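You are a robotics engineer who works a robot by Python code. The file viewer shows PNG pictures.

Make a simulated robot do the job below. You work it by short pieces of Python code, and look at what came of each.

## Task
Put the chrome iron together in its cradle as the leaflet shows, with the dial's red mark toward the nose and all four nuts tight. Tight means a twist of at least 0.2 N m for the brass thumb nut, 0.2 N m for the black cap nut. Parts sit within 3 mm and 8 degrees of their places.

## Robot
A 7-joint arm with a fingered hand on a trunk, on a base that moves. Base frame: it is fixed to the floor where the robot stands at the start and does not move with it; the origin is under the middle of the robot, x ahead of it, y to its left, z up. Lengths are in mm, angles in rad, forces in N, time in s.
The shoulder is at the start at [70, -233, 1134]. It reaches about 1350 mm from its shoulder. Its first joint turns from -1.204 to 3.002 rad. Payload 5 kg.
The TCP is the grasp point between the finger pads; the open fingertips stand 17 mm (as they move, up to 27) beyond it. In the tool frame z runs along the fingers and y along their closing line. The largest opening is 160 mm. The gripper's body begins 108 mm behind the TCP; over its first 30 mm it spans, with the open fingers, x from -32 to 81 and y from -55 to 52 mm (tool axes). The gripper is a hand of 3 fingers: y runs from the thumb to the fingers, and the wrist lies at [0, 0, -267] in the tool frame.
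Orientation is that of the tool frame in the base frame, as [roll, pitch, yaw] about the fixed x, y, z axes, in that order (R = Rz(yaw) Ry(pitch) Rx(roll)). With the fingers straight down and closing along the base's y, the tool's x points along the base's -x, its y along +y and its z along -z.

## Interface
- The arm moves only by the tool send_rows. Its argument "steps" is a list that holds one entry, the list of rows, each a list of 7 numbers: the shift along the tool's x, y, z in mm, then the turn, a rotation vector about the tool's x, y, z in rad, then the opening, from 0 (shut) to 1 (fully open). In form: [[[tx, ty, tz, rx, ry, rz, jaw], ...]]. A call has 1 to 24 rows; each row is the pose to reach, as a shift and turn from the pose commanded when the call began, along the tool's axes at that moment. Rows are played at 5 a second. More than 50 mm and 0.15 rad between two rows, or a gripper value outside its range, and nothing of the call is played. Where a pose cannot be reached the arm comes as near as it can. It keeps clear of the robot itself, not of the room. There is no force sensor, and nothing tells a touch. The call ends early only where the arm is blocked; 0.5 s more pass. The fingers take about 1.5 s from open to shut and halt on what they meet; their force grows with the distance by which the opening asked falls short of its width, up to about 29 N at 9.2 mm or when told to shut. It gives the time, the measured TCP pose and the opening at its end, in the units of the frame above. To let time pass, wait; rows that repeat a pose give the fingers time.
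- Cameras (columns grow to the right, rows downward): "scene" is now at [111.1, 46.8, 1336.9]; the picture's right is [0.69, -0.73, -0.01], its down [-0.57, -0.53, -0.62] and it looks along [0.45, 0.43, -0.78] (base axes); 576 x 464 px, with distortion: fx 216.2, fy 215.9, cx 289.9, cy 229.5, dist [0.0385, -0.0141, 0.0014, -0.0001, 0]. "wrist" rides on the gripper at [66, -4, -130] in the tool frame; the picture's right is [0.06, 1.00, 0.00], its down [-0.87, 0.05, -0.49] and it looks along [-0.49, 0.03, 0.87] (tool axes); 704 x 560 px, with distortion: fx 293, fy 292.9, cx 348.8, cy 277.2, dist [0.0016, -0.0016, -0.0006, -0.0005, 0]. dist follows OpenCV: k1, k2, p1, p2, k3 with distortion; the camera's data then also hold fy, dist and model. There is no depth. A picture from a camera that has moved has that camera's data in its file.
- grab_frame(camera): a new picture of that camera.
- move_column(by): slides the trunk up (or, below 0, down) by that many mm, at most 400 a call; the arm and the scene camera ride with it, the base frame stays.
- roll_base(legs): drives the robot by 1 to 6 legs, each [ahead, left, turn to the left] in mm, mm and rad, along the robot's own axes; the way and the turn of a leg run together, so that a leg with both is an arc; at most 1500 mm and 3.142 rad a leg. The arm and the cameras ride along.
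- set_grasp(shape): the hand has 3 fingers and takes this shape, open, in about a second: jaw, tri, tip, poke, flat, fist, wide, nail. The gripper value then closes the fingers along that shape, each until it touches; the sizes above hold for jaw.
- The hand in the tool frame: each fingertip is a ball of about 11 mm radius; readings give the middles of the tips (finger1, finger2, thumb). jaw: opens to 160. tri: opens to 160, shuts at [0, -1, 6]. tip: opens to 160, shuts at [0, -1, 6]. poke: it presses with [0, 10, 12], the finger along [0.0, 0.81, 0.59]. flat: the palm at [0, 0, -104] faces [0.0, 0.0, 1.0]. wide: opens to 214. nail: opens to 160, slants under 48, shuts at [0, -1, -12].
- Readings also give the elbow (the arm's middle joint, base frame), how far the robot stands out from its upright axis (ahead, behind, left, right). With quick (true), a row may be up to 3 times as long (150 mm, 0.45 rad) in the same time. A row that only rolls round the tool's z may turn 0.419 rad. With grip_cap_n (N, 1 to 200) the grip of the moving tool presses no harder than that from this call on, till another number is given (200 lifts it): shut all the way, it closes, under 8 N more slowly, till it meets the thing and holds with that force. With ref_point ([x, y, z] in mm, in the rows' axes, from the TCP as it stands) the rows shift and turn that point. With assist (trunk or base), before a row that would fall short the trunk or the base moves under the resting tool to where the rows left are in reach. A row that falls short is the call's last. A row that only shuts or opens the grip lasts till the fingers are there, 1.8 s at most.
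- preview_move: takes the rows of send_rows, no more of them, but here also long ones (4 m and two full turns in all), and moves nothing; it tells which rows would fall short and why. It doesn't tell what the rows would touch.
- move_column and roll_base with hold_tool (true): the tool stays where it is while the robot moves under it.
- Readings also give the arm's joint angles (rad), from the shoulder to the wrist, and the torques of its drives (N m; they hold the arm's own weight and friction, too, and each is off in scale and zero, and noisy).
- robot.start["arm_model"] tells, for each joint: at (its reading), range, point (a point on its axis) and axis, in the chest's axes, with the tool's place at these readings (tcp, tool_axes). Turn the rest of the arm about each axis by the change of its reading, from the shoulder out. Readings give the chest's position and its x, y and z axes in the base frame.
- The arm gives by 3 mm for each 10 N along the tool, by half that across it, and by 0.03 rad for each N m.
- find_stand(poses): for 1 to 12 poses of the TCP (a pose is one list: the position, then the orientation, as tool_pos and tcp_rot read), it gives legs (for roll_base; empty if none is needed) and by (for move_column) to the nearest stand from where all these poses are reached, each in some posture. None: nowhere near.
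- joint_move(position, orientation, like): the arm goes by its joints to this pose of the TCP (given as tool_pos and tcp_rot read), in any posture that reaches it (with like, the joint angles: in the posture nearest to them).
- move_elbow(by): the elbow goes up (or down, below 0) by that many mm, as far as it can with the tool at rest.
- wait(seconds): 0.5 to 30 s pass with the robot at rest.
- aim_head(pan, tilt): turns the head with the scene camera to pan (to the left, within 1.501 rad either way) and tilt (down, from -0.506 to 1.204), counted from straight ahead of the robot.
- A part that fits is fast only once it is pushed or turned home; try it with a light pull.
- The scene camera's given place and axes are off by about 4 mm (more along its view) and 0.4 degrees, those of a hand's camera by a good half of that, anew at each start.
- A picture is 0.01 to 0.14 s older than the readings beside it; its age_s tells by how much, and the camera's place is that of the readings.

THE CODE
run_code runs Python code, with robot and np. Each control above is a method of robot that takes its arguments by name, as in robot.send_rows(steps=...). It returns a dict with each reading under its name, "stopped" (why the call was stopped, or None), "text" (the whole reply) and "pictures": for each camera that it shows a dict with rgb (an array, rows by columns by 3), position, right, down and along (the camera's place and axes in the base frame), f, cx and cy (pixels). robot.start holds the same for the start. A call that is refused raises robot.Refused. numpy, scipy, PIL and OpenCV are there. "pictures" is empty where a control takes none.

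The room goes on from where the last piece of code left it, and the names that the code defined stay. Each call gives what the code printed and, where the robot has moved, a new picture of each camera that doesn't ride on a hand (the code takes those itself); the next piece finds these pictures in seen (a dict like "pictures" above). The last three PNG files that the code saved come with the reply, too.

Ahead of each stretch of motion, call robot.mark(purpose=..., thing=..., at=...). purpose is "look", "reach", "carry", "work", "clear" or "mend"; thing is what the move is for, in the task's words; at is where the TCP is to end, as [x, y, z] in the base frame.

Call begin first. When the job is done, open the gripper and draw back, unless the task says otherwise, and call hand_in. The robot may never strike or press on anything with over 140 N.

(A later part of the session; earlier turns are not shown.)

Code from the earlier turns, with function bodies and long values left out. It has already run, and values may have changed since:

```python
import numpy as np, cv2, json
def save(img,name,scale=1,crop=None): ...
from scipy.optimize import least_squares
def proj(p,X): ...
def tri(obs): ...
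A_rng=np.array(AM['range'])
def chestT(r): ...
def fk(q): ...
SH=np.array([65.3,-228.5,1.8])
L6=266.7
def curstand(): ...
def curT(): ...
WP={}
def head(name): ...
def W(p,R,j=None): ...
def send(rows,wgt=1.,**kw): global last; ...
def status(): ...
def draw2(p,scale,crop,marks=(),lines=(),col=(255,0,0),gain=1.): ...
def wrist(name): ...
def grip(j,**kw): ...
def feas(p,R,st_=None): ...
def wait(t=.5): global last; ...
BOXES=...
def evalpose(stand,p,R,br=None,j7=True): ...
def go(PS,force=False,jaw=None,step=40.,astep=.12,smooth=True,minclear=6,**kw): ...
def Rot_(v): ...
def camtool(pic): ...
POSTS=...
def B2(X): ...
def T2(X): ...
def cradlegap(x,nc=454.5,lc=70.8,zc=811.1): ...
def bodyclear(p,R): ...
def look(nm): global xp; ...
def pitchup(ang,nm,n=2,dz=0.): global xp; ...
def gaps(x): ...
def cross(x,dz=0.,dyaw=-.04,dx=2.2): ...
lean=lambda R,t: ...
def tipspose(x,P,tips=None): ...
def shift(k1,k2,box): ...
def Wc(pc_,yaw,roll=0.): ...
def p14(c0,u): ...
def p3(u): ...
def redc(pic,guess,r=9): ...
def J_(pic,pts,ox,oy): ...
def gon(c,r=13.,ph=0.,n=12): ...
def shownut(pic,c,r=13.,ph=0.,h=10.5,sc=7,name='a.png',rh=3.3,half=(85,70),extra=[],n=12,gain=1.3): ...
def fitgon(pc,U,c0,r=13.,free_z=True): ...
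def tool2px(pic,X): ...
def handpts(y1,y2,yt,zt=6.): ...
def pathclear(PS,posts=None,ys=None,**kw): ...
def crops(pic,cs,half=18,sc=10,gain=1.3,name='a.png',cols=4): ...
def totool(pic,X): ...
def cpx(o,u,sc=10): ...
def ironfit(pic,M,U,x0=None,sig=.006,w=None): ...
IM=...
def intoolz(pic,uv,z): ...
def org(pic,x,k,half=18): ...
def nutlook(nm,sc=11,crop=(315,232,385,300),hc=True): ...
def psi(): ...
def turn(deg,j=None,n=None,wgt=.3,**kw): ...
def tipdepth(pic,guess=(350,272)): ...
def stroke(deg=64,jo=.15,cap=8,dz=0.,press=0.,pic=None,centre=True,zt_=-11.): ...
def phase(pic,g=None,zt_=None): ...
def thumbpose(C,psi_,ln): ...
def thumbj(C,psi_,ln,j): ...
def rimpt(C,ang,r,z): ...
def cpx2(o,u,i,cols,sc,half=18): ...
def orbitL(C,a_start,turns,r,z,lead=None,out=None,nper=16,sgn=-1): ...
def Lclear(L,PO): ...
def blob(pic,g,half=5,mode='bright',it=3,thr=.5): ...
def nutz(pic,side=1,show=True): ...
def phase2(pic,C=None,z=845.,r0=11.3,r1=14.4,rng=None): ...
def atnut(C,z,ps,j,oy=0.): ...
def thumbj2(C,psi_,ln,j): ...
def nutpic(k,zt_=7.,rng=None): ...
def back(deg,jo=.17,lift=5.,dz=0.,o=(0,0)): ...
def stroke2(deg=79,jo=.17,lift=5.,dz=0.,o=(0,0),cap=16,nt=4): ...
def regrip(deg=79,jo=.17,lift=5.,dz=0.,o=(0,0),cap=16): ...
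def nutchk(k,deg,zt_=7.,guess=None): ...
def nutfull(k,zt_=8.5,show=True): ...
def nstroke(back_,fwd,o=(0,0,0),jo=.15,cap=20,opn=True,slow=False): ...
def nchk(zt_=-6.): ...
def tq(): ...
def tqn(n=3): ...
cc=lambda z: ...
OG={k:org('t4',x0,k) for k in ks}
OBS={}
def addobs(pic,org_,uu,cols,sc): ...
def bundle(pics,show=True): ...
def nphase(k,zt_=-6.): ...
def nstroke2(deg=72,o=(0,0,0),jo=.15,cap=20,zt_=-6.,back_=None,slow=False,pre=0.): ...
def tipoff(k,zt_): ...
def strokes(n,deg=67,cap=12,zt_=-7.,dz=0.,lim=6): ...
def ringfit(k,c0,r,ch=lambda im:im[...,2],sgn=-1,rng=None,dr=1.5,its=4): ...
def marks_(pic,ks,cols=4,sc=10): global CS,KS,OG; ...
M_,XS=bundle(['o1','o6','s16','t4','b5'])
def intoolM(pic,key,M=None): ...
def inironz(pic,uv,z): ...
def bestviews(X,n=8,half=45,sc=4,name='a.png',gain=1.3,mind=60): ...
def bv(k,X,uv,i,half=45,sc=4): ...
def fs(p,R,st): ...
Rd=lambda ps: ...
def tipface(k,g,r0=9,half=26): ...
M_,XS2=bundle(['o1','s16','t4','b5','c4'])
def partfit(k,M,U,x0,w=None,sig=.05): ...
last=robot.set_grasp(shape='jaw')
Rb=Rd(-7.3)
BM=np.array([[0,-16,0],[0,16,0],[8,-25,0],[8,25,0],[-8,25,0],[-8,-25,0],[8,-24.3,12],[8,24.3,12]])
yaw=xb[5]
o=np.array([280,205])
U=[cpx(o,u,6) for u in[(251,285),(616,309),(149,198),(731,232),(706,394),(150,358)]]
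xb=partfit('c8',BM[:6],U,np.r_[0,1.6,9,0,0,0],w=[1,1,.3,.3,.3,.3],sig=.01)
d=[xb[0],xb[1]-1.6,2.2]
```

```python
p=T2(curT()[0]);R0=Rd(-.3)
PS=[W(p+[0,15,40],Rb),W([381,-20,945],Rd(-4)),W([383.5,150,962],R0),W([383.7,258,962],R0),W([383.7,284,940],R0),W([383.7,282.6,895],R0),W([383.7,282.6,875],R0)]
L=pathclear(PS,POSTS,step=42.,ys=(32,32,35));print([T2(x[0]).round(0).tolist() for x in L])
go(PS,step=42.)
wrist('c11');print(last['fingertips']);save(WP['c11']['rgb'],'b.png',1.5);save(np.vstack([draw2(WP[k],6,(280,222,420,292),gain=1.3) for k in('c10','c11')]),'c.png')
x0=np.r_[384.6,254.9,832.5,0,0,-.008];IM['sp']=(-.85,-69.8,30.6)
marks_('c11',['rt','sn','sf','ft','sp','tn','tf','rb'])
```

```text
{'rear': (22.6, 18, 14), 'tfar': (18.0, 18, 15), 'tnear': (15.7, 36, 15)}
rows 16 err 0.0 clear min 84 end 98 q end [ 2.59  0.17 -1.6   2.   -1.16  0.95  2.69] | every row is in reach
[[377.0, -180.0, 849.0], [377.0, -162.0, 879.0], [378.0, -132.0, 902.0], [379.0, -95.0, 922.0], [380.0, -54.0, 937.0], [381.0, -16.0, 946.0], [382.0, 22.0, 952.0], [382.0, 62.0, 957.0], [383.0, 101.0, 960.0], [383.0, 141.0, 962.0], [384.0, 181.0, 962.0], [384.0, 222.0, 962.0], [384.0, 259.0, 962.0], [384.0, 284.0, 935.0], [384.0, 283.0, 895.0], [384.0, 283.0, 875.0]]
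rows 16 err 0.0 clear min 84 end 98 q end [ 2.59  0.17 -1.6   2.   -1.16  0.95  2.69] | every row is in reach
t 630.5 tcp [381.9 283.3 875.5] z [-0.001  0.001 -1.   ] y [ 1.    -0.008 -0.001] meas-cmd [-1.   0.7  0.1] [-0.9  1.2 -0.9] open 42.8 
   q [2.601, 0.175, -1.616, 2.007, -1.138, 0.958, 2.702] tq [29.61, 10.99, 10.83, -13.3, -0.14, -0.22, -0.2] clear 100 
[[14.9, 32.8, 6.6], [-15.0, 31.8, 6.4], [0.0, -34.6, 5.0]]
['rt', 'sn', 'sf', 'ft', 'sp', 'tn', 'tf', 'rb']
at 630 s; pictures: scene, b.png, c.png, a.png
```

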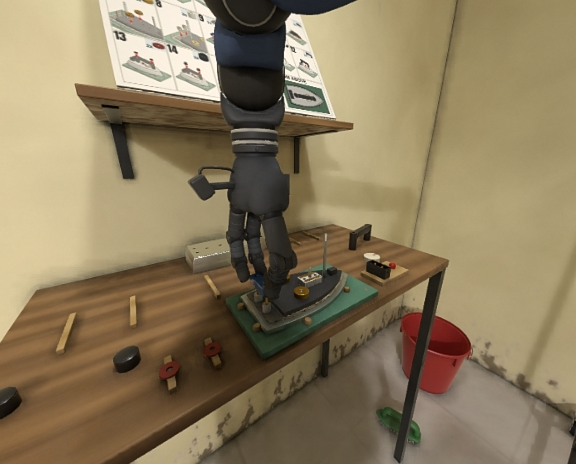

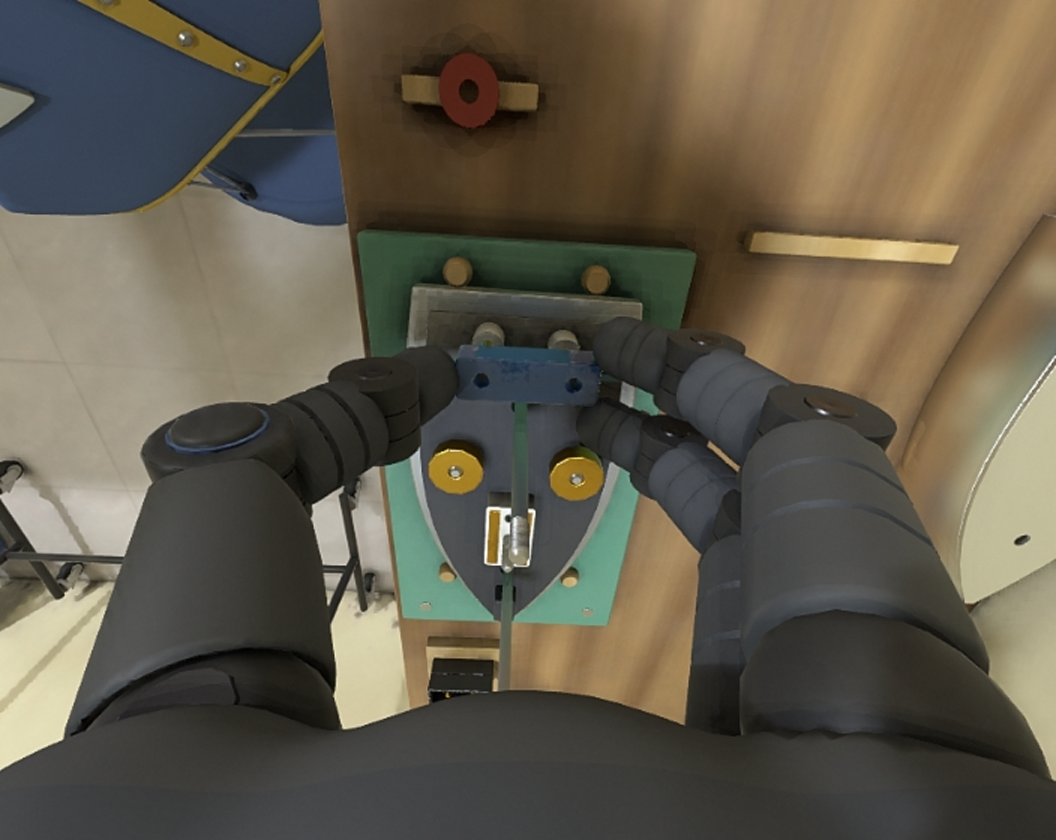

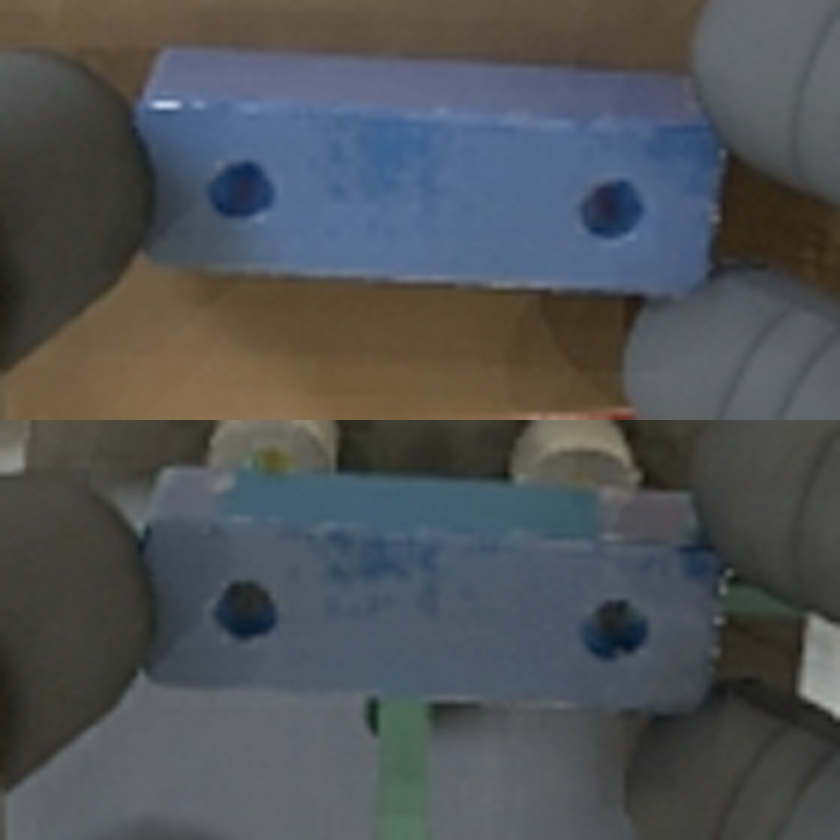

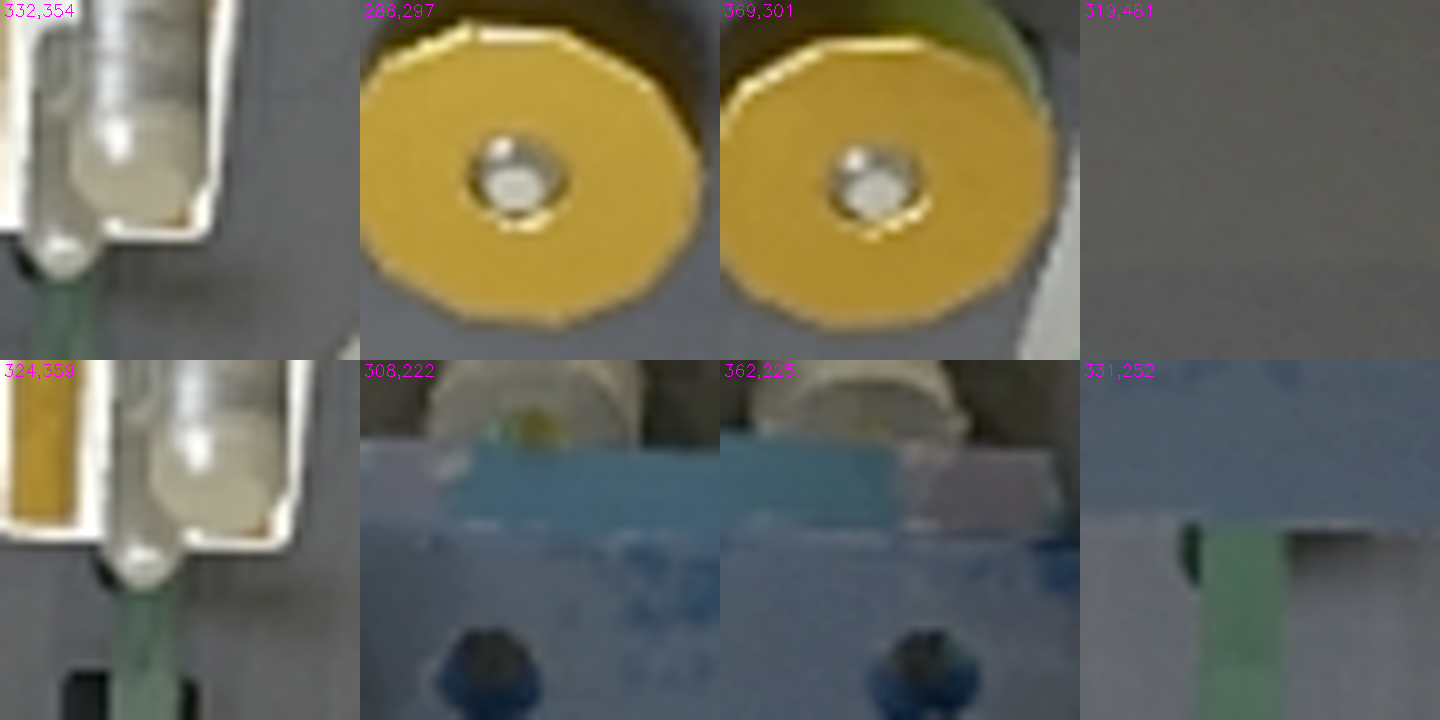

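```python
addobs('c11',OG,{'rt':(138,190),'sn':(515,188),'sf':(873,197)},*CS)
save(np.hstack([draw2(WP['c11'],10,c,gain=1.5) for c in((262,178,298,214),(405,188,441,224))]),'a.png')
Ms=[M_['rt'],M_['sn'],M_['sf'],(M_['tn'][0],M_['tn'][1],3.4)];Us=[OBS['c11'][k] for k in('rt','sn','sf')]+[cpx(np.array([308,222]),(531-360,434-360),10)]
XS['c11']=ironfit('c11',Ms,Us,x0=x0,w=[.6,1,1,.5])
o=np.array([280,222]);U=[cpx(o,np.array(u)-[0,420],6) for u in[(246,609),(615,629),(146,524),(728,546),(706,714),(148,680),(170,466),(690,492)]]
BM[6:]=[[8,-24,12],[8,22.7,12]]
xb=partfit('c11',BM,U,np.r_[0,1.6,5.7,0,0,0],w=[1,1,.3,.3,.3,.3,.4,.4],sig=.1);Rp=cv2.Rodrigues(xb[3:])[0]
U9=[cpx(o,u,6) for u in[(241,190),(611,209),(141,104),(726,127),(704,293),(143,266),(170,43),(690,72)]];xb9=partfit('c9',BM,U9,np.r_[0,1.6,5.7,0,0,0],w=[1,1,.3,.3,.3,.3,.4,.4],sig=.1)
for nm,y in(('tn',-16),('tf',16)):print(nm,intoolM('c11',nm).round(2),(xb[:3]+Rp@[0,y,12]).round(2),(xb[:3]+Rp@[0,y,0]).round(2))
```

```text
c11 iron [382.877 255.591 833.979  -0.008  -0.001  -0.016] res [[-0.0, 0.2], [-0.5, -0.3], [0.4, -0.3], [0.2, 2.0]]
c11 part [ 0.394  2.033  6.104 -0.026  0.032 -0.022] res [[0.1, 0.1], [-0.0, -0.1], [-1.1, -0.8], [0.5, 0.6], [0.1, -0.1], [-0.3, 0.7], [0.3, -0.1], [-0.1, 0.0]]
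c9 part [ 0.483  1.611  5.762 -0.05   0.042 -0.034] res [[0.1, -0.0], [0.0, -0.0], [-1.2, -0.6], [0.2, 0.5], [0.1, 0.2], [0.1, -0.2], [-0.1, 0.4], [-0.3, -0.2]]
tn [  0.3  -14.04  26.41] [  0.44 -13.65  18.52] [  0.05 -13.96   6.53]
tf [ 0.05 17.91 26.35] [ 1.12 18.33 17.67] [ 0.74 18.02  5.68]
at 630 s; pictures: a.png
```

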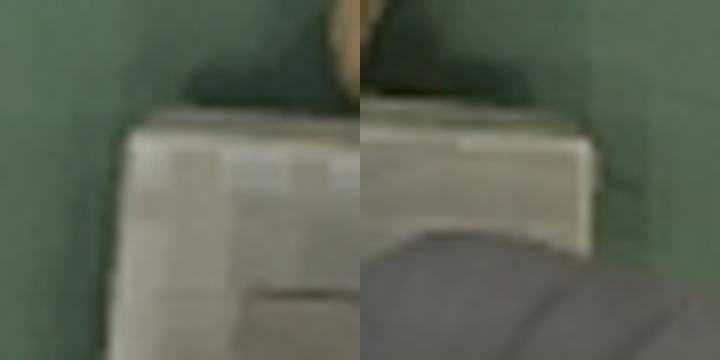

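```python
send([[-.3,-.1,z,0,0,.01,0.] for z in(3,7,11,15,19,21)]);status()
wrist('c12');print(last['fingertips']);save(np.vstack([draw2(WP[k],6,(280,212,420,292),gain=1.5) for k in('c11','c12')]),'a.png')
```

```text
t 631.9 tcp [381.8 282.2 854.6] z [-0.001  0.004 -1.   ] y [ 1.    -0.017 -0.001] meas-cmd [-0.8 -0.   0.2] [ 2.   1.  -0.2] open 40.1 
   q [2.569, 0.173, -1.607, 2.037, -1.129, 0.92, 2.742] tq [29.86, 9.45, 12.5, -12.23, 0.31, 0.09, -0.12] clear 100 
[[15.1, 31.8, 6.0], [-15.2, 27.8, 7.0], [-0.2, -31.4, 5.6]]
at 632 s; pictures: scene, a.png
```

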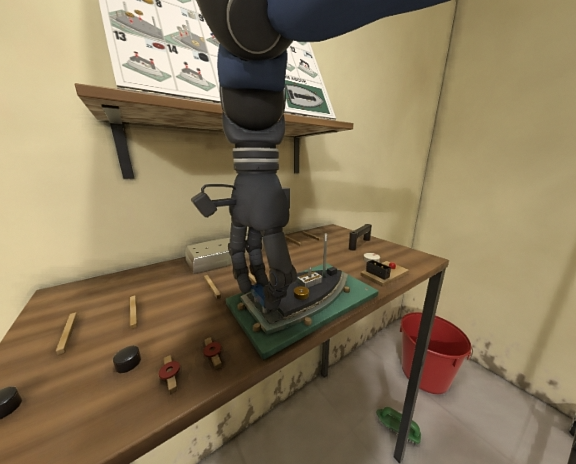

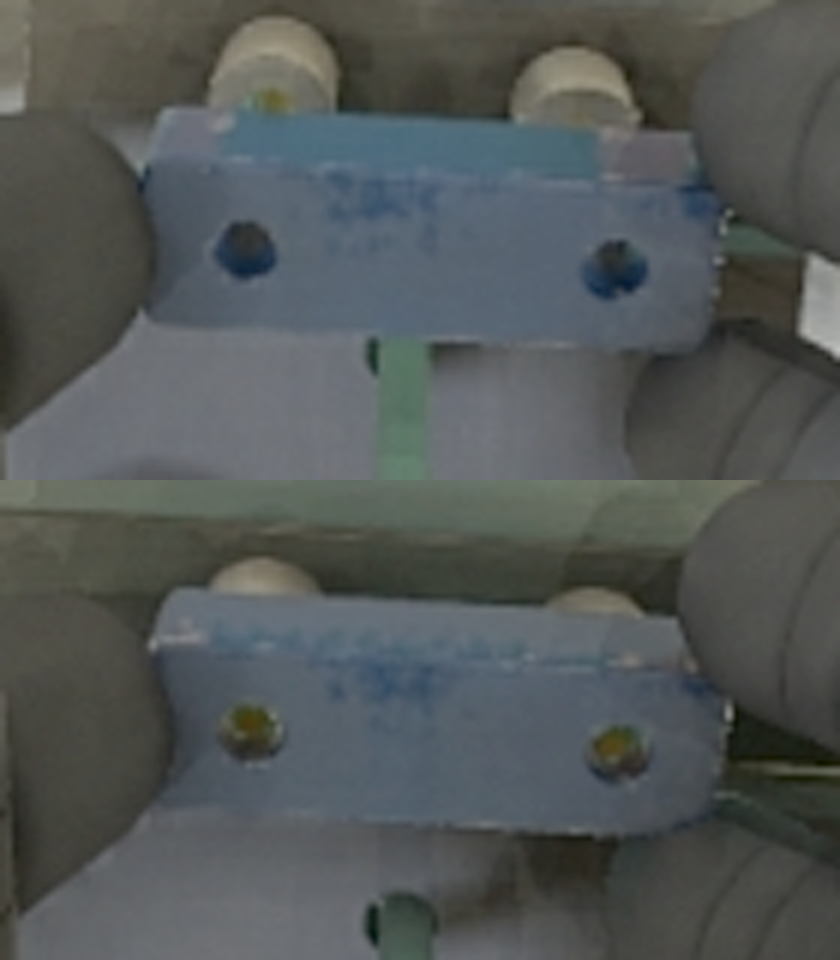

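```python
robot.mark(purpose='clear',thing='blue block',at=B2([382,290,960]).tolist())
grip(.38,grip_cap_n=200);wrist('c13');p=T2(curT()[0])
go([W(p+[0,1,25],R0,.42),W([383,292,925],R0,.55),W([392,305,958],R0,.7)],step=36.)
wrist('c14');h=head('h43');u=np.round(proj(h,B2([385,240,840]))).astype(int)
save(np.hstack([draw2(WP['c13'],6,(280,202,420,302),gain=1.5),draw2(h,10,(u[0]-42,u[1]-30,u[0]+42,u[1]+30),gain=1.5)]),'a.png');save(WP['c14']['rgb'],'b.png',1.5)
print(A_rng.round(2).tolist(),BOXES)
def Rc_(ps,t,lam=0.): return Rot_(np.array([0,-lam,0]))@Rot_(np.array([-t,0,0]))@Rd(ps)
print(Rc_(0,.5,.05)[:,2])
for t in(-.7,-.55,.4,.5,.6,.7,.8):
    for lam in(0,.06):print(t,lam,feas([630,252,826],Rc_(0,t,lam)))
```

```text
opening 60.7 tips [[14.7, 41.0, 6.7], [-14.8, 42.2, 7.5], [0.7, -42.0, 5.0]]
rows 5 err 0.0 clear min 76 end 76 q end [ 2.72  0.13 -1.63  1.85 -1.21  1.11  2.57] | every row is in reach
t 635.1 tcp [393.6 303.7 957.9] z [ 0.001 -0.003 -1.   ] y [ 1.    -0.005  0.001] meas-cmd [ 0.9 -0.9 -0.3] [-1.   0.2  0.2] open 110.8 
   q [2.721, 0.131, -1.632, 1.852, -1.21, 1.105, 2.571] tq [25.55, 13.11, 9.75, -12.51, -0.18, -0.14, -0.05] clear 75 
[[-1.15, 2.97], [-0.4, 2.57], [-2.57, 2.57], [0.03, 2.51], [-1.47, 1.47], [-2.01, 2.01], [-3.0, 3.0]] [(array([ 521.,  -66., 1124.]), array([ 730.,  455., 1139.])), (array([ 540.,  410., 1118.]), array([ 730.,  438., 1125.])), (array([ 540.,  -50., 1118.]), array([ 730.,  -24., 1125.])), (array([ 716.,  410., 1005.]), array([ 730.,  438., 1125.])), (array([ 716.,  -50., 1005.]), array([ 730.,  -24., 1125.]))]
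[ 0.044 -0.479 -0.876]
-0.7 0 n48 best 0.13 q[ 2.41 -0.04 -2.3   1.51  0.5   1.16 -2.85] room 7 self 72
-0.7 0.06 n44 best 0.17 q[ 2.46 -0.06 -2.38  1.53  0.63  1.08 -2.83] room 13 self 69
-0.55 0 n44 best -0.27 q[ 2.5  -0.08 -2.3   1.52  0.32  1.17 -2.98] room -14 self 66
-0.55 0.06 n39 best -0.13 q[ 2.53 -0.08 -2.34  1.55  0.39  1.1  -2.98] room -7 self 66
0.4 0 n6 best -0.95 q[ 2.75 -0.4  -2.02  1.49 -1.11  0.91  2.41] room -48 self -12
0.4 0.06 n12 best -0.77 q[ 2.86 -0.4  -2.11  1.57 -0.81  0.93  2.62] room -39 self -30
0.5 0 none
0.5 0.06 n4 best -0.74 q[ 2.74 -0.4  -1.96  1.52 -1.2   0.78  2.43] room -37 self -11
0.6 0 none
0.6 0.06 none
0.7 0 none
0.7 0.06 none
0.8 0 none
0.8 0.06 none
at 635 s; pictures: scene, a.png, b.png
```

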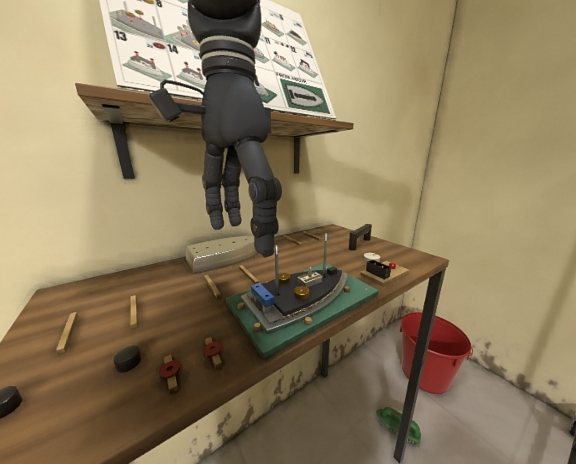

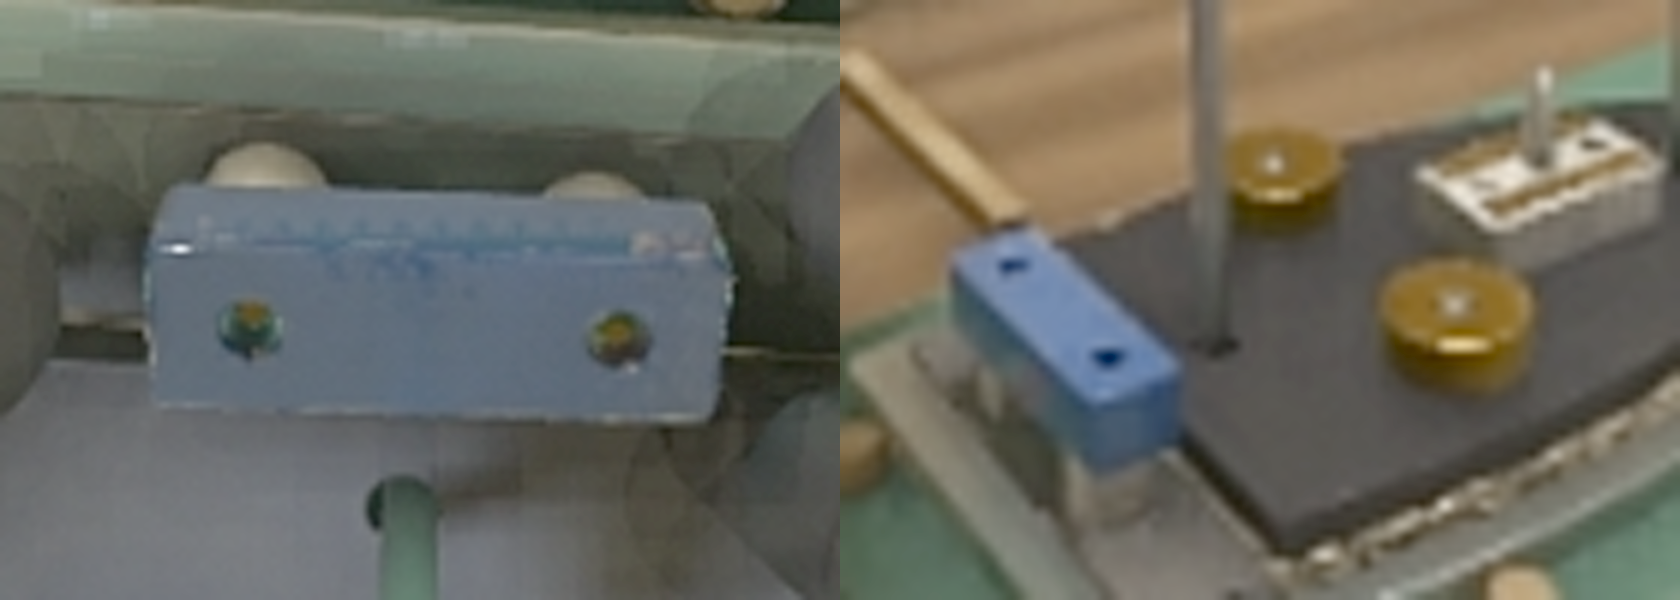

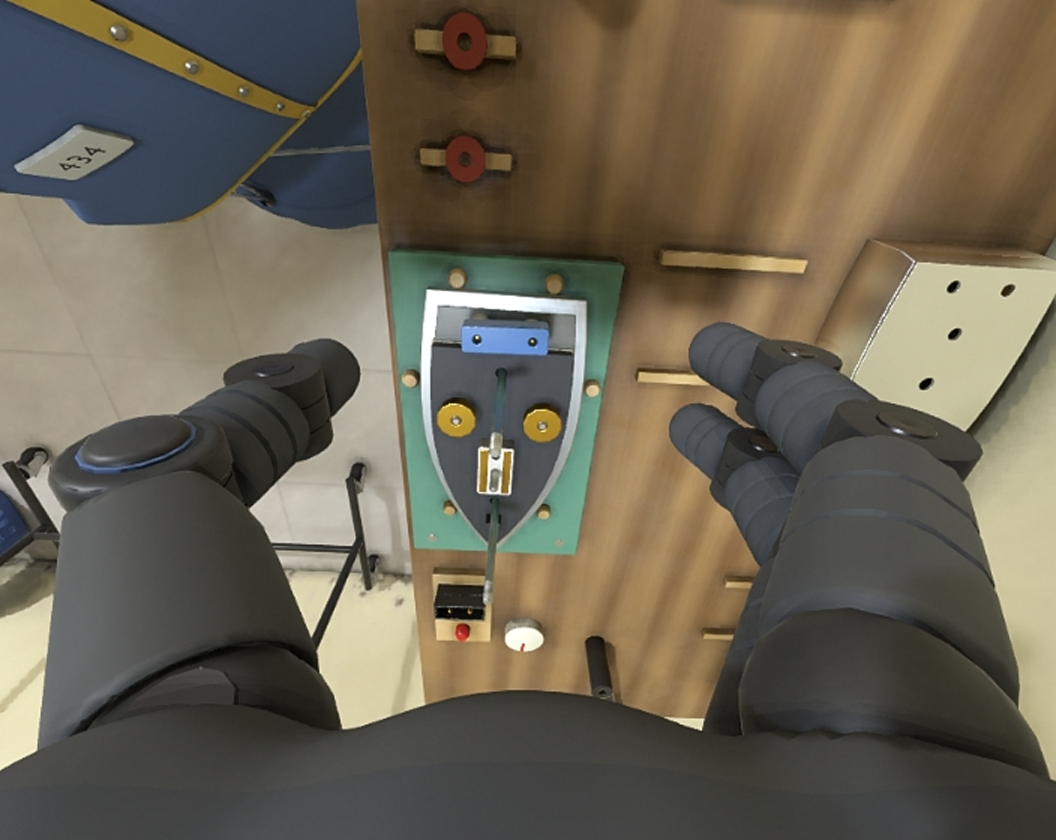

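```python
import time
t0=time.time();res=[]
for bl in(505,600,700,800):
  for hd in(-.6,-.91,-1.15):
    for bz in(650,720,790):
      for t in(-.7,-.55,.5,.65):
        st=(5,bl,hd,bz);R_=Rc_(0,t,.04)
        v=fs([632,252,826],R_,st)
        if v>.05: res.append((round(min(v,fs([383,208,842],R_,st),fs([383,208,965],R_,st)),2),round(v,2),bl,hd,bz,t))
res.sort(reverse=True);print(time.time()-t0);[print(r) for r in res[:20]]
```

```text
0.915752649307251
(np.float64(0.2), np.float64(0.2), 800, -0.91, 790, -0.7)
(np.float64(0.2), np.float64(0.2), 800, -1.15, 790, -0.7)
(np.float64(0.2), np.float64(0.2), 700, -0.6, 650, -0.7)
(np.float64(0.2), np.float64(0.2), 700, -0.91, 790, -0.7)
(np.float64(0.2), np.float64(0.2), 700, -0.91, 720, -0.7)
(np.float64(0.2), np.float64(0.2), 700, -0.91, 650, -0.7)
(np.float64(0.2), np.float64(0.2), 700, -1.15, 790, -0.7)
(np.float64(0.2), np.float64(0.2), 700, -1.15, 720, -0.7)
(np.float64(0.2), np.float64(0.2), 700, -1.15, 650, -0.7)
(np.float64(0.2), np.float64(0.2), 600, -0.6, 720, -0.7)
(np.float64(0.2), np.float64(0.2), 600, -0.6, 650, -0.7)
(np.float64(0.2), np.float64(0.2), 600, -0.91, 790, -0.7)
(np.float64(0.2), np.float64(0.2), 600, -0.91, 720, -0.7)
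(np.float64(0.2), np.float64(0.2), 600, -0.91, 650, -0.7)
(np.float64(0.2), np.float64(0.2), 600, -1.15, 790, -0.7)
(np.float64(0.2), np.float64(0.2), 600, -1.15, 720, -0.7)
(np.float64(0.2), np.float64(0.2), 600, -1.15, 650, -0.7)
(np.float64(0.2), np.float64(0.2), 505, -0.6, 720, -0.7)
(np.float64(0.2), np.float64(0.2), 505, -0.6, 650, -0.7)
(np.float64(0.2), np.float64(0.2), 505, -0.91, 790, -0.7)
at 635 s; pictures: none, as the robot has not moved
```

```python
h=head('h44');u=np.round(proj(h,B2([652,250,820]))).astype(int);save(draw2(h,12,(u[0]-52,u[1]-28,u[0]+52,u[1]+28),gain=1.2),'a.png')
bestviews([620,335,820],n=8,half=70,sc=3,name='b.png');bestviews([640,150,820],n=8,half=70,sc=3,name='c.png')
```

```text
[('g8', 284), ('g7', 284), ('g11', 287), ('g12', 287), ('n6', 299), ('g10', 305), ('n1', 305), ('g9', 305)]
[('e2', 220), ('p14', 243), ('p9', 244), ('p2', 260), ('p5', 261), ('p3', 261), ('p4', 261), ('p6', 262)]
at 635 s; pictures: a.png, b.png, c.png
```

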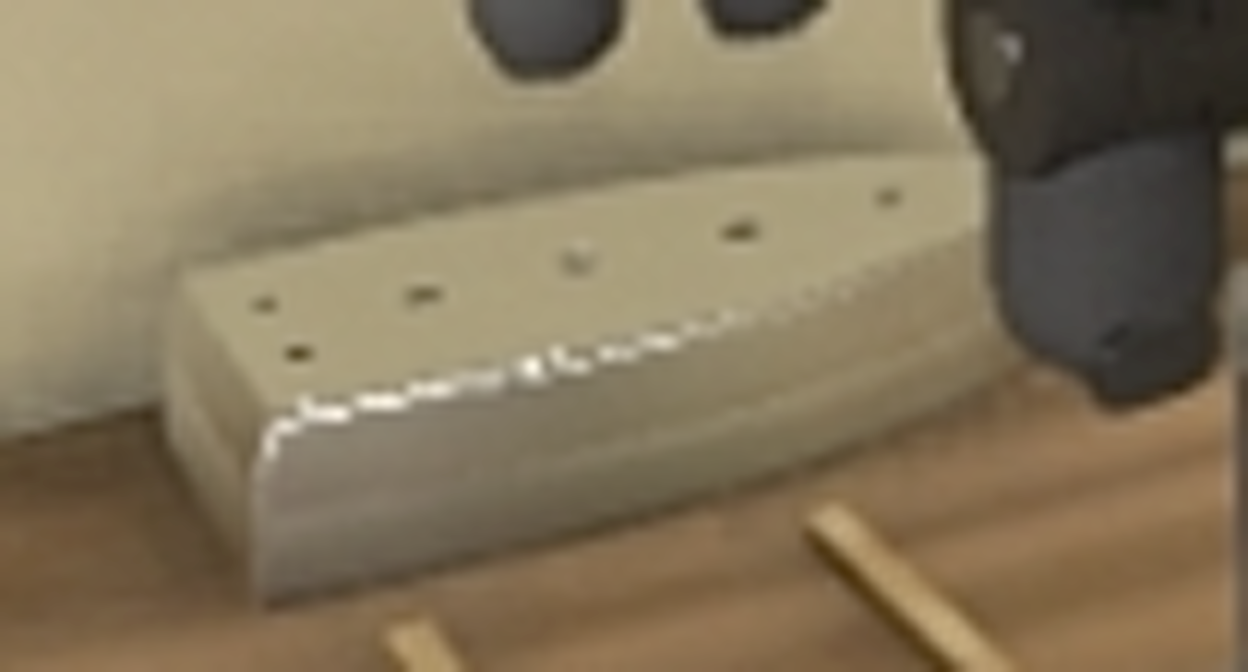

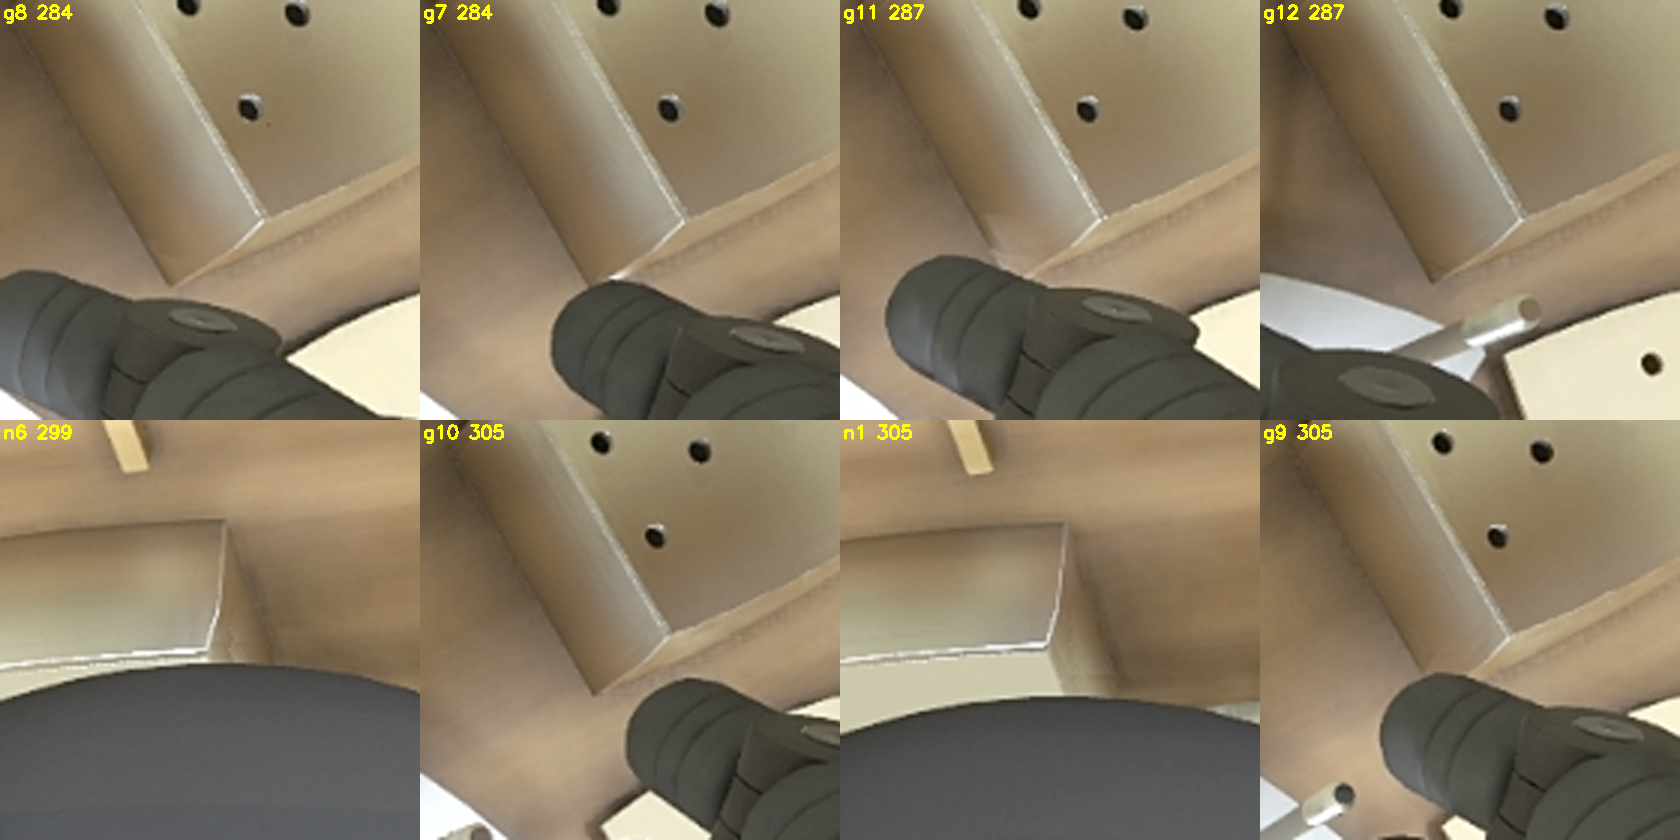

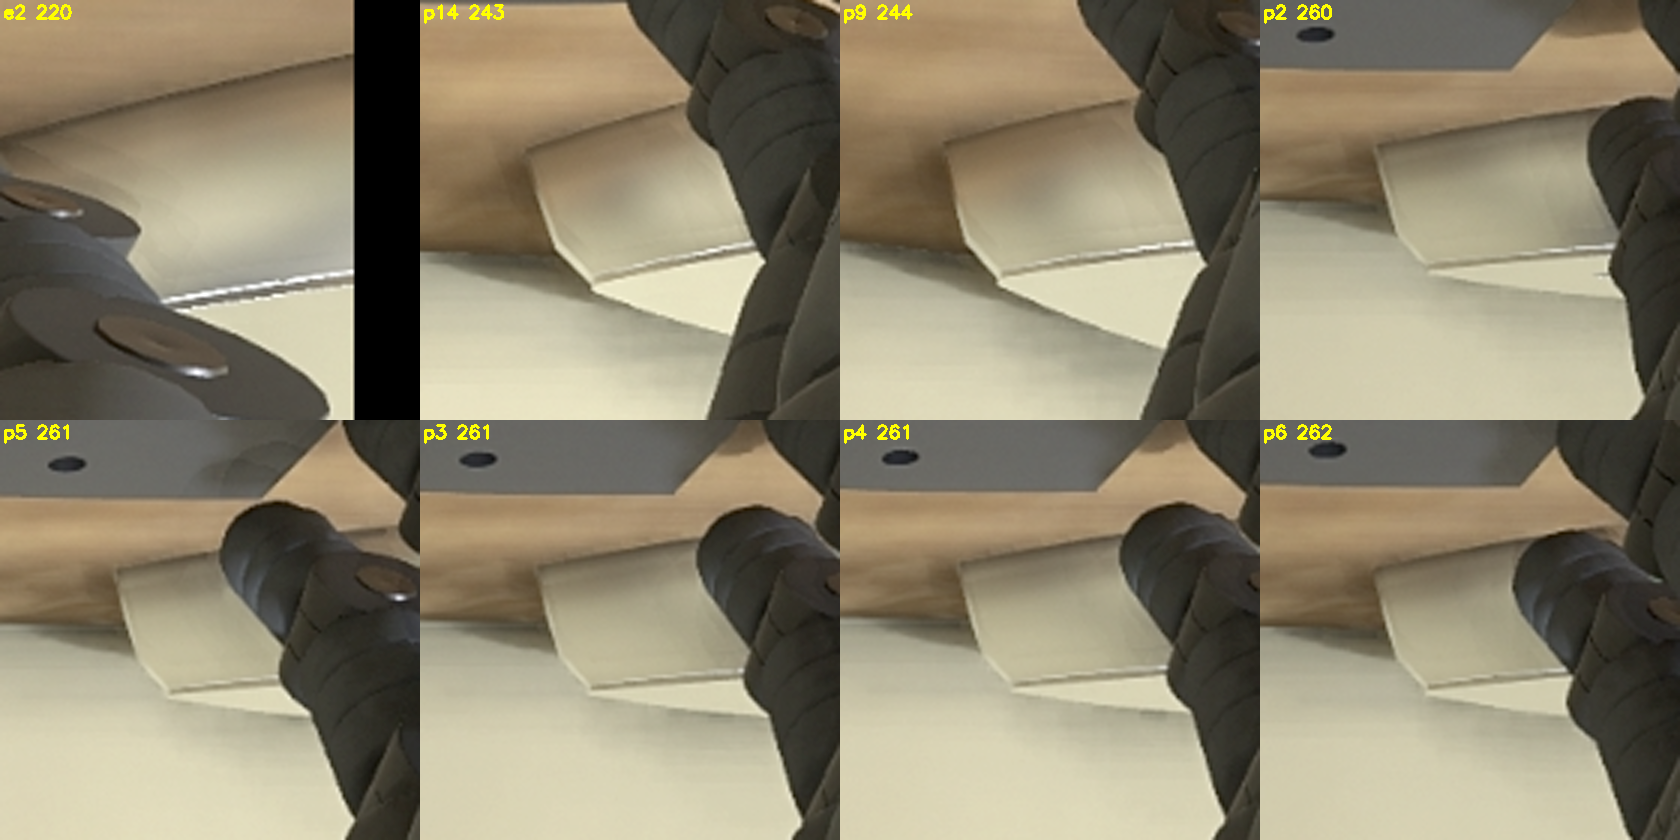

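```python
X=[620,335,820]
def bv(k,X,uv,i,half=70,sc=3):
    u=np.round(proj(WP[k],B2(X))).astype(int);return cpx(u-half,(uv[0]-i%4*2*half*sc,uv[1]-i//4*2*half*sc),sc)
for nm,(u1,u2) in {'bottom':((224,521),(173,287)),'knee':((217,610),(235,247)),'top':((206,651),(266,219))}.items():
    r=tri([(camtool('n6'),bv('n6',X,u1,4)),(camtool('g8'),bv('g8',X,u2,0))]);print(nm,T2(r[0]).round(1),r[1])
X=[640,150,820];pc=camtool('p14')
for nm,u in {'bottom':(526,152),'knee':(554,246),'top':(594,290)}.items():
    uv=bv('p14',X,u,1);o=least_squares(lambda v:proj(pc,B2([652.5,v[0],v[1]])).ravel()-uv,[130,820]);print('nose',nm,o.x.round(1))
```

```text
bottom [604.1 343.  801.4] [array([-0.7,  0.7]), array([-0.8,  0.7])]
knee [606.4 340.3 827.5] [array([-0.8,  1. ]), array([-1.1,  0.9])]
top [609.2 336.5 837.1] [array([-0.9,  1.2]), array([-1.3,  1.1])]
nose bottom [129.1 800.8]
nose knee [133.4 828.3]
nose top [141.8 839.5]
at 635 s; pictures: none, as the robot has not moved
```

```python
st=curstand()
for t in(-.66,-.72):
  for nn in(615,630):
    Q,m,cr,cs,E=evalpose(st,[nn,252,826],Rc_(0,t,0),0,j7=False);i=np.argsort(E[:,2]);print('t',t,'n',nn)
    for k in i[::5]:print('  ',Q[k].round(2),'room %.0f self %.0f'%(cr[k],cs[k]),'elbow',E[k].round(0))
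print(T2(last['elbow']))
```

```text
t -0.66 n 615
   [ 1.91  0.03 -1.33  1.41 -1.44  0.85  2.28] room -46 self 103 elbow [208. -88. 987.]
   [ 2.04  0.07 -1.54  1.46 -1.16  1.    2.41] room -33 self 98 elbow [ 175.  -80. 1048.]
   [ 2.13  0.08 -1.68  1.5  -0.92  1.07  2.54] room -23 self 95 elbow [ 156.  -69. 1085.]
   [ 2.2   0.09 -1.79  1.53 -0.7   1.12  2.67] room -16 self 92 elbow [ 142.  -55. 1114.]
   [ 2.26  0.08 -1.89  1.55 -0.49  1.15  2.8 ] room -10 self 89 elbow [ 132.  -40. 1138.]
   [ 2.31  0.07 -1.99  1.56 -0.28  1.16  2.93] room -3 self 86 elbow [ 126.  -24. 1158.]
   [ 2.36  0.05 -2.08  1.57 -0.07  1.17  3.06] room 4 self 83 elbow [ 124.   -6. 1176.]
   [ 2.4   0.02 -2.17  1.56  0.14  1.17 -3.09] room 8 self 79 elbow [ 126.   14. 1190.]
   [ 2.44 -0.01 -2.27  1.56  0.36  1.16 -2.96] room 8 self 75 elbow [ 131.   36. 1202.]
   [ 2.47 -0.06 -2.36  1.54  0.57  1.14 -2.83] room 8 self 69 elbow [ 140.   60. 1212.]
   [ 2.5  -0.11 -2.46  1.52  0.78  1.11 -2.7 ] room 8 self 64 elbow [ 153.   87. 1219.]
t -0.66 n 630
   [ 1.93  0.01 -1.36  1.36 -1.44  0.88  2.25] room -46 self 100 elbow [216. -77. 996.]
   [ 2.05  0.04 -1.55  1.42 -1.17  1.01  2.38] room -41 self 95 elbow [ 187.  -69. 1050.]
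   [ 2.13  0.05 -1.68  1.46 -0.94  1.09  2.51] room -29 self 92 elbow [ 168.  -59. 1084.]
   [ 2.19  0.06 -1.79  1.48 -0.73  1.13  2.64] room -19 self 90 elbow [ 155.  -48. 1111.]
   [ 2.25  0.06 -1.89  1.51 -0.52  1.16  2.78] room -12 self 87 elbow [ 146.  -35. 1133.]
   [ 2.29  0.05 -1.98  1.52 -0.31  1.18  2.91] room -6 self 84 elbow [ 140.  -21. 1152.]
   [ 2.34  0.03 -2.06  1.53 -0.11  1.18  3.04] room -0 self 81 elbow [ 137.   -5. 1168.]
   [ 2.38  0.01 -2.15  1.53  0.1   1.18 -3.12] room 1 self 78 elbow [ 137.   13. 1181.]
   [ 2.41 -0.02 -2.24  1.52  0.3   1.18 -2.98] room 1 self 74 elbow [ 142.   32. 1193.]
   [ 2.44 -0.06 -2.32  1.51  0.51  1.16 -2.85] room 1 self 69 elbow [ 150.   53. 1201.]
   [ 2.47 -0.11 -2.42  1.49  0.72  1.13 -2.72] room 1 self 64 elbow [ 161.   77. 1208.]
   [ 2.5  -0.16 -2.51  1.46  0.93  1.09 -2.59] room 1 self 59 elbow [ 175.  104. 1212.]
t -0.72 n 615
   [ 1.86  0.04 -1.29  1.4  -1.45  0.85  2.28] room -39 self 108 elbow [209. -98. 963.]
   [ 1.99  0.08 -1.5   1.46 -1.16  1.    2.41] room -25 self 103 elbow [ 176.  -94. 1025.]
   [ 2.08  0.1  -1.64  1.5  -0.93  1.08  2.54] room -13 self 100 elbow [ 156.  -84. 1063.]
   [ 2.15  0.11 -1.75  1.53 -0.71  1.12  2.67] room -6 self 97 elbow [ 142.  -73. 1092.]
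   [ 2.21  0.1  -1.86  1.55 -0.5   1.15  2.8 ] room 1 self 94 elbow [ 132.  -60. 1117.]
   [ 2.26  0.09 -1.95  1.56 -0.28  1.17  2.93] room 9 self 91 elbow [ 126.  -45. 1138.]
   [ 2.31  0.08 -2.05  1.56 -0.07  1.17  3.06] room 16 self 88 elbow [ 124.  -28. 1156.]
   [ 2.35  0.05 -2.14  1.56  0.14  1.17 -3.09] room 17 self 84 elbow [ 125.  -10. 1172.]
   [ 2.39  0.02 -2.23  1.56  0.35  1.16 -2.96] room 17 self 79 elbow [ 130.   11. 1185.]
   [ 2.43 -0.03 -2.32  1.54  0.56  1.14 -2.83] room 17 self 74 elbow [ 139.   35. 1196.]
   [ 2.46 -0.08 -2.42  1.52  0.77  1.11 -2.7 ] room 17 self 68 elbow [ 151.   61. 1205.]
   [ 2.49 -0.14 -2.53  1.49  1.    1.06 -2.57] room 17 self 61 elbow [ 169.   93. 1211.]
t -0.72 n 630
   [ 1.88  0.01 -1.32  1.36 -1.44  0.87  2.25] room -46 self 104 elbow [217. -87. 973.]
   [ 2.    0.05 -1.51  1.41 -1.17  1.02  2.38] room -33 self 100 elbow [ 188.  -83. 1027.]
   [ 2.08  0.07 -1.65  1.45 -0.95  1.09  2.51] room -21 self 97 elbow [ 169.  -75. 1063.]
   [ 2.14  0.08 -1.75  1.48 -0.73  1.13  2.64] room -10 self 94 elbow [ 156.  -65. 1089.]
   [ 2.2   0.08 -1.85  1.5  -0.52  1.16  2.78] room -1 self 92 elbow [ 146.  -54. 1112.]
   [ 2.25  0.07 -1.94  1.52 -0.32  1.18  2.91] room 5 self 89 elbow [ 139.  -41. 1132.]
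   [ 2.29  0.06 -2.03  1.52 -0.11  1.19  3.04] room 10 self 86 elbow [ 136.  -27. 1149.]
   [ 2.33  0.04 -2.12  1.52  0.09  1.19 -3.12] room 10 self 82 elbow [ 137.  -10. 1163.]
   [ 2.37  0.01 -2.2   1.52  0.29  1.18 -2.98] room 10 self 78 elbow [ 141.    8. 1175.]
   [ 2.4  -0.03 -2.29  1.51  0.5   1.16 -2.85] room 10 self 74 elbow [ 148.   28. 1186.]
   [ 2.43 -0.07 -2.38  1.48  0.71  1.14 -2.72] room 10 self 68 elbow [ 159.   51. 1194.]
   [ 2.46 -0.13 -2.48  1.46  0.92  1.1  -2.59] room 10 self 63 elbow [ 173.   78. 1200.]
[ -19.87   104.047 1303.6  ]
at 635 s; pictures: none, as the robot has not moved
```

```python
for stt in (st,(5,600,-.91,790),(5,700,-.91,790),(5,600,-.6,790),(5,700,-.6,790),(5,505,-.6,790)):
    print(np.round(stt,2))
    for nm,p_,R_ in(('B up',[630,515,826],Rc_(0,0)),('B t.1',[630,505,826],Rc_(0,.12)),('B t.2',[630,490,826],Rc_(0,.22)),('B lifted',[600,515,860],Rc_(0,0)),('K',[505,140,826],Rc_(0,0,.08))):print('   ',nm,feas(p_,R_,stt))
```

```text
[  7.32 506.34  -0.91 789.2 ]
    B up none
    B t.1 none
    B t.2 none
    B lifted n20 best 0.02 q[ 2.62 -0.38 -1.57  1.42 -1.2   1.    2.67] room 21 self 4
    K n24 best 0.21 q[ 2.45  0.15 -1.82  1.79 -1.17  0.77  2.38] room 10 self 92
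[  5.   600.    -0.91 790.  ]
    B up n21 best 0.06 q[ 2.59 -0.34 -1.75  1.45 -1.04  1.    2.64] room 16 self 19
    B t.1 n17 best 0.01 q[ 2.64 -0.39 -1.77  1.43 -1.14  0.99  2.57] room 41 self 2
    B t.2 none
    B lifted n24 best 0.12 q[ 2.7  -0.28 -1.8   1.52 -0.88  1.08  2.75] room 21 self 12
    K n22 best 0.21 q[ 2.55  0.15 -2.08  1.73 -0.99  0.85  2.28] room 10 self 93
[  5.   700.    -0.91 790.  ]
    B up n27 best 0.15 q[ 2.46 -0.25 -1.74  1.43 -1.27  0.9   2.41] room 21 self 48
    B t.1 n26 best 0.11 q[ 2.49 -0.29 -1.75  1.42 -1.35  0.85  2.36] room 41 self 42
    B t.2 n20 best 0.08 q[ 2.54 -0.32 -1.79  1.42 -1.37  0.84  2.33] room 53 self 29
    B lifted n28 best 0.20 q[ 2.53 -0.2  -1.74  1.48 -1.24  0.96  2.43] room 21 self 52
    K n19 best 0.21 q[ 2.59  0.13 -2.32  1.63 -0.83  0.93  2.17] room 10 self 91
[  5.  600.   -0.6 790. ]
    B up n27 best 0.10 q[ 2.65 -0.12 -2.03  1.65 -0.79  1.01  2.91] room 5 self 53
    B t.1 n19 best 0.25 q[ 2.55 -0.15 -1.88  1.58 -1.22  0.91  2.67] room 18 self 57
    B t.2 n17 best 0.20 q[ 2.59 -0.2  -1.92  1.57 -1.26  0.91  2.62] room 33 self 46
    B lifted n20 best 0.26 q[ 2.53 -0.05 -1.79  1.63 -1.21  0.93  2.72] room 21 self 68
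    K n10 best 0.21 q[ 2.66  0.42 -2.27  1.9  -1.03  0.81  2.36] room 10 self 130
[  5.  700.   -0.6 790. ]
    B up n19 best 0.31 q[ 2.58 -0.01 -2.05  1.66 -0.96  0.96  2.7 ] room 16 self 73
    B t.1 n20 best 0.34 q[ 2.6  -0.06 -2.05  1.64 -1.08  0.93  2.62] room 39 self 67
    B t.2 n21 best 0.30 q[ 2.62 -0.11 -2.08  1.64 -1.14  0.9   2.57] room 53 self 60
    B lifted n19 best 0.36 q[ 2.58  0.04 -1.97  1.68 -1.09  0.97  2.64] room 21 self 79
    K n8 best 0.18 q[ 2.61  0.48 -2.33  1.78 -1.15  0.79  2.12] room 9 self 138
[  5.  505.   -0.6 790. ]
    B up n26 best -0.13 q[ 2.64 -0.22 -1.92  1.58 -0.84  1.02  2.98] room -7 self 34
    B t.1 n20 best 0.13 q[ 2.57 -0.27 -1.81  1.5  -1.22  0.95  2.75] room 9 self 34
    B t.2 n15 best 0.09 q[ 2.58 -0.31 -1.81  1.47 -1.36  0.92  2.64] room 17 self 25
    B lifted n22 best 0.20 q[ 2.52 -0.17 -1.69  1.56 -1.24  0.94  2.8 ] room 21 self 55
    K n12 best 0.21 q[ 2.5   0.43 -1.93  1.95 -1.25  0.73  2.49] room 10 self 129
at 635 s; pictures: none, as the robot has not moved
```

```python
for bz in(790,700,600):
  for t in(-.55,-.62,-.7):
    stt=(st[0],st[1],st[2],bz);print(bz,t,feas([630,252,826],Rc_(0,t,0),stt))
print(L6,SH)
q=np.array([2.29,0.06,-2.03,1.52,-0.11,1.19,3.04]);c,Rc=chestT(last);t_,R_,pts,ax=fk(q);print(T2(pts@Rc.T+c).round(0),T2(Rc@t_+c))
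h=head('h45');save(h['rgb'],'a.png',2)
```

```text
790 -0.55 n44 best -0.27 q[ 2.5  -0.08 -2.3   1.52  0.32  1.17 -2.98] room -14 self 66
790 -0.62 n46 best -0.09 q[ 2.44 -0.04 -2.26  1.52  0.31  1.17 -2.98] room -5 self 71
790 -0.7 n48 best 0.13 q[ 2.41 -0.04 -2.3   1.51  0.5   1.16 -2.85] room 7 self 72
700 -0.55 n61 best -0.27 q[ 2.5  -0.03 -2.17  1.43  0.2   1.31 -2.98] room -14 self 71
700 -0.62 n63 best -0.09 q[ 2.45  0.   -2.13  1.43  0.18  1.31 -2.98] room -5 self 76
700 -0.7 n64 best 0.13 q[ 2.41  0.02 -2.14  1.43  0.35  1.3  -2.85] room 7 self 78
600 -0.55 n89 best -0.27 q[ 2.51 -0.01 -2.06  1.29  0.09  1.47 -2.98] room -14 self 72
600 -0.62 n88 best -0.09 q[ 2.46  0.01 -2.01  1.29  0.07  1.46 -2.98] room -5 self 76
600 -0.7 n85 best 0.13 q[ 2.41  0.04 -1.99  1.3   0.2   1.45 -2.85] room 7 self 80
266.7 [  65.3 -228.5    1.8]
[[ -64.  369.  790.]
 [-133.  315.  790.]
 [ -63.  209.  901.]
 [ 134.  -27. 1149.]
 [ 542.   56. 1062.]
 [ 629.   72. 1030.]
 [ 629.  109.  988.]] [630.016 248.228 829.064]
at 635 s; pictures: a.png
```

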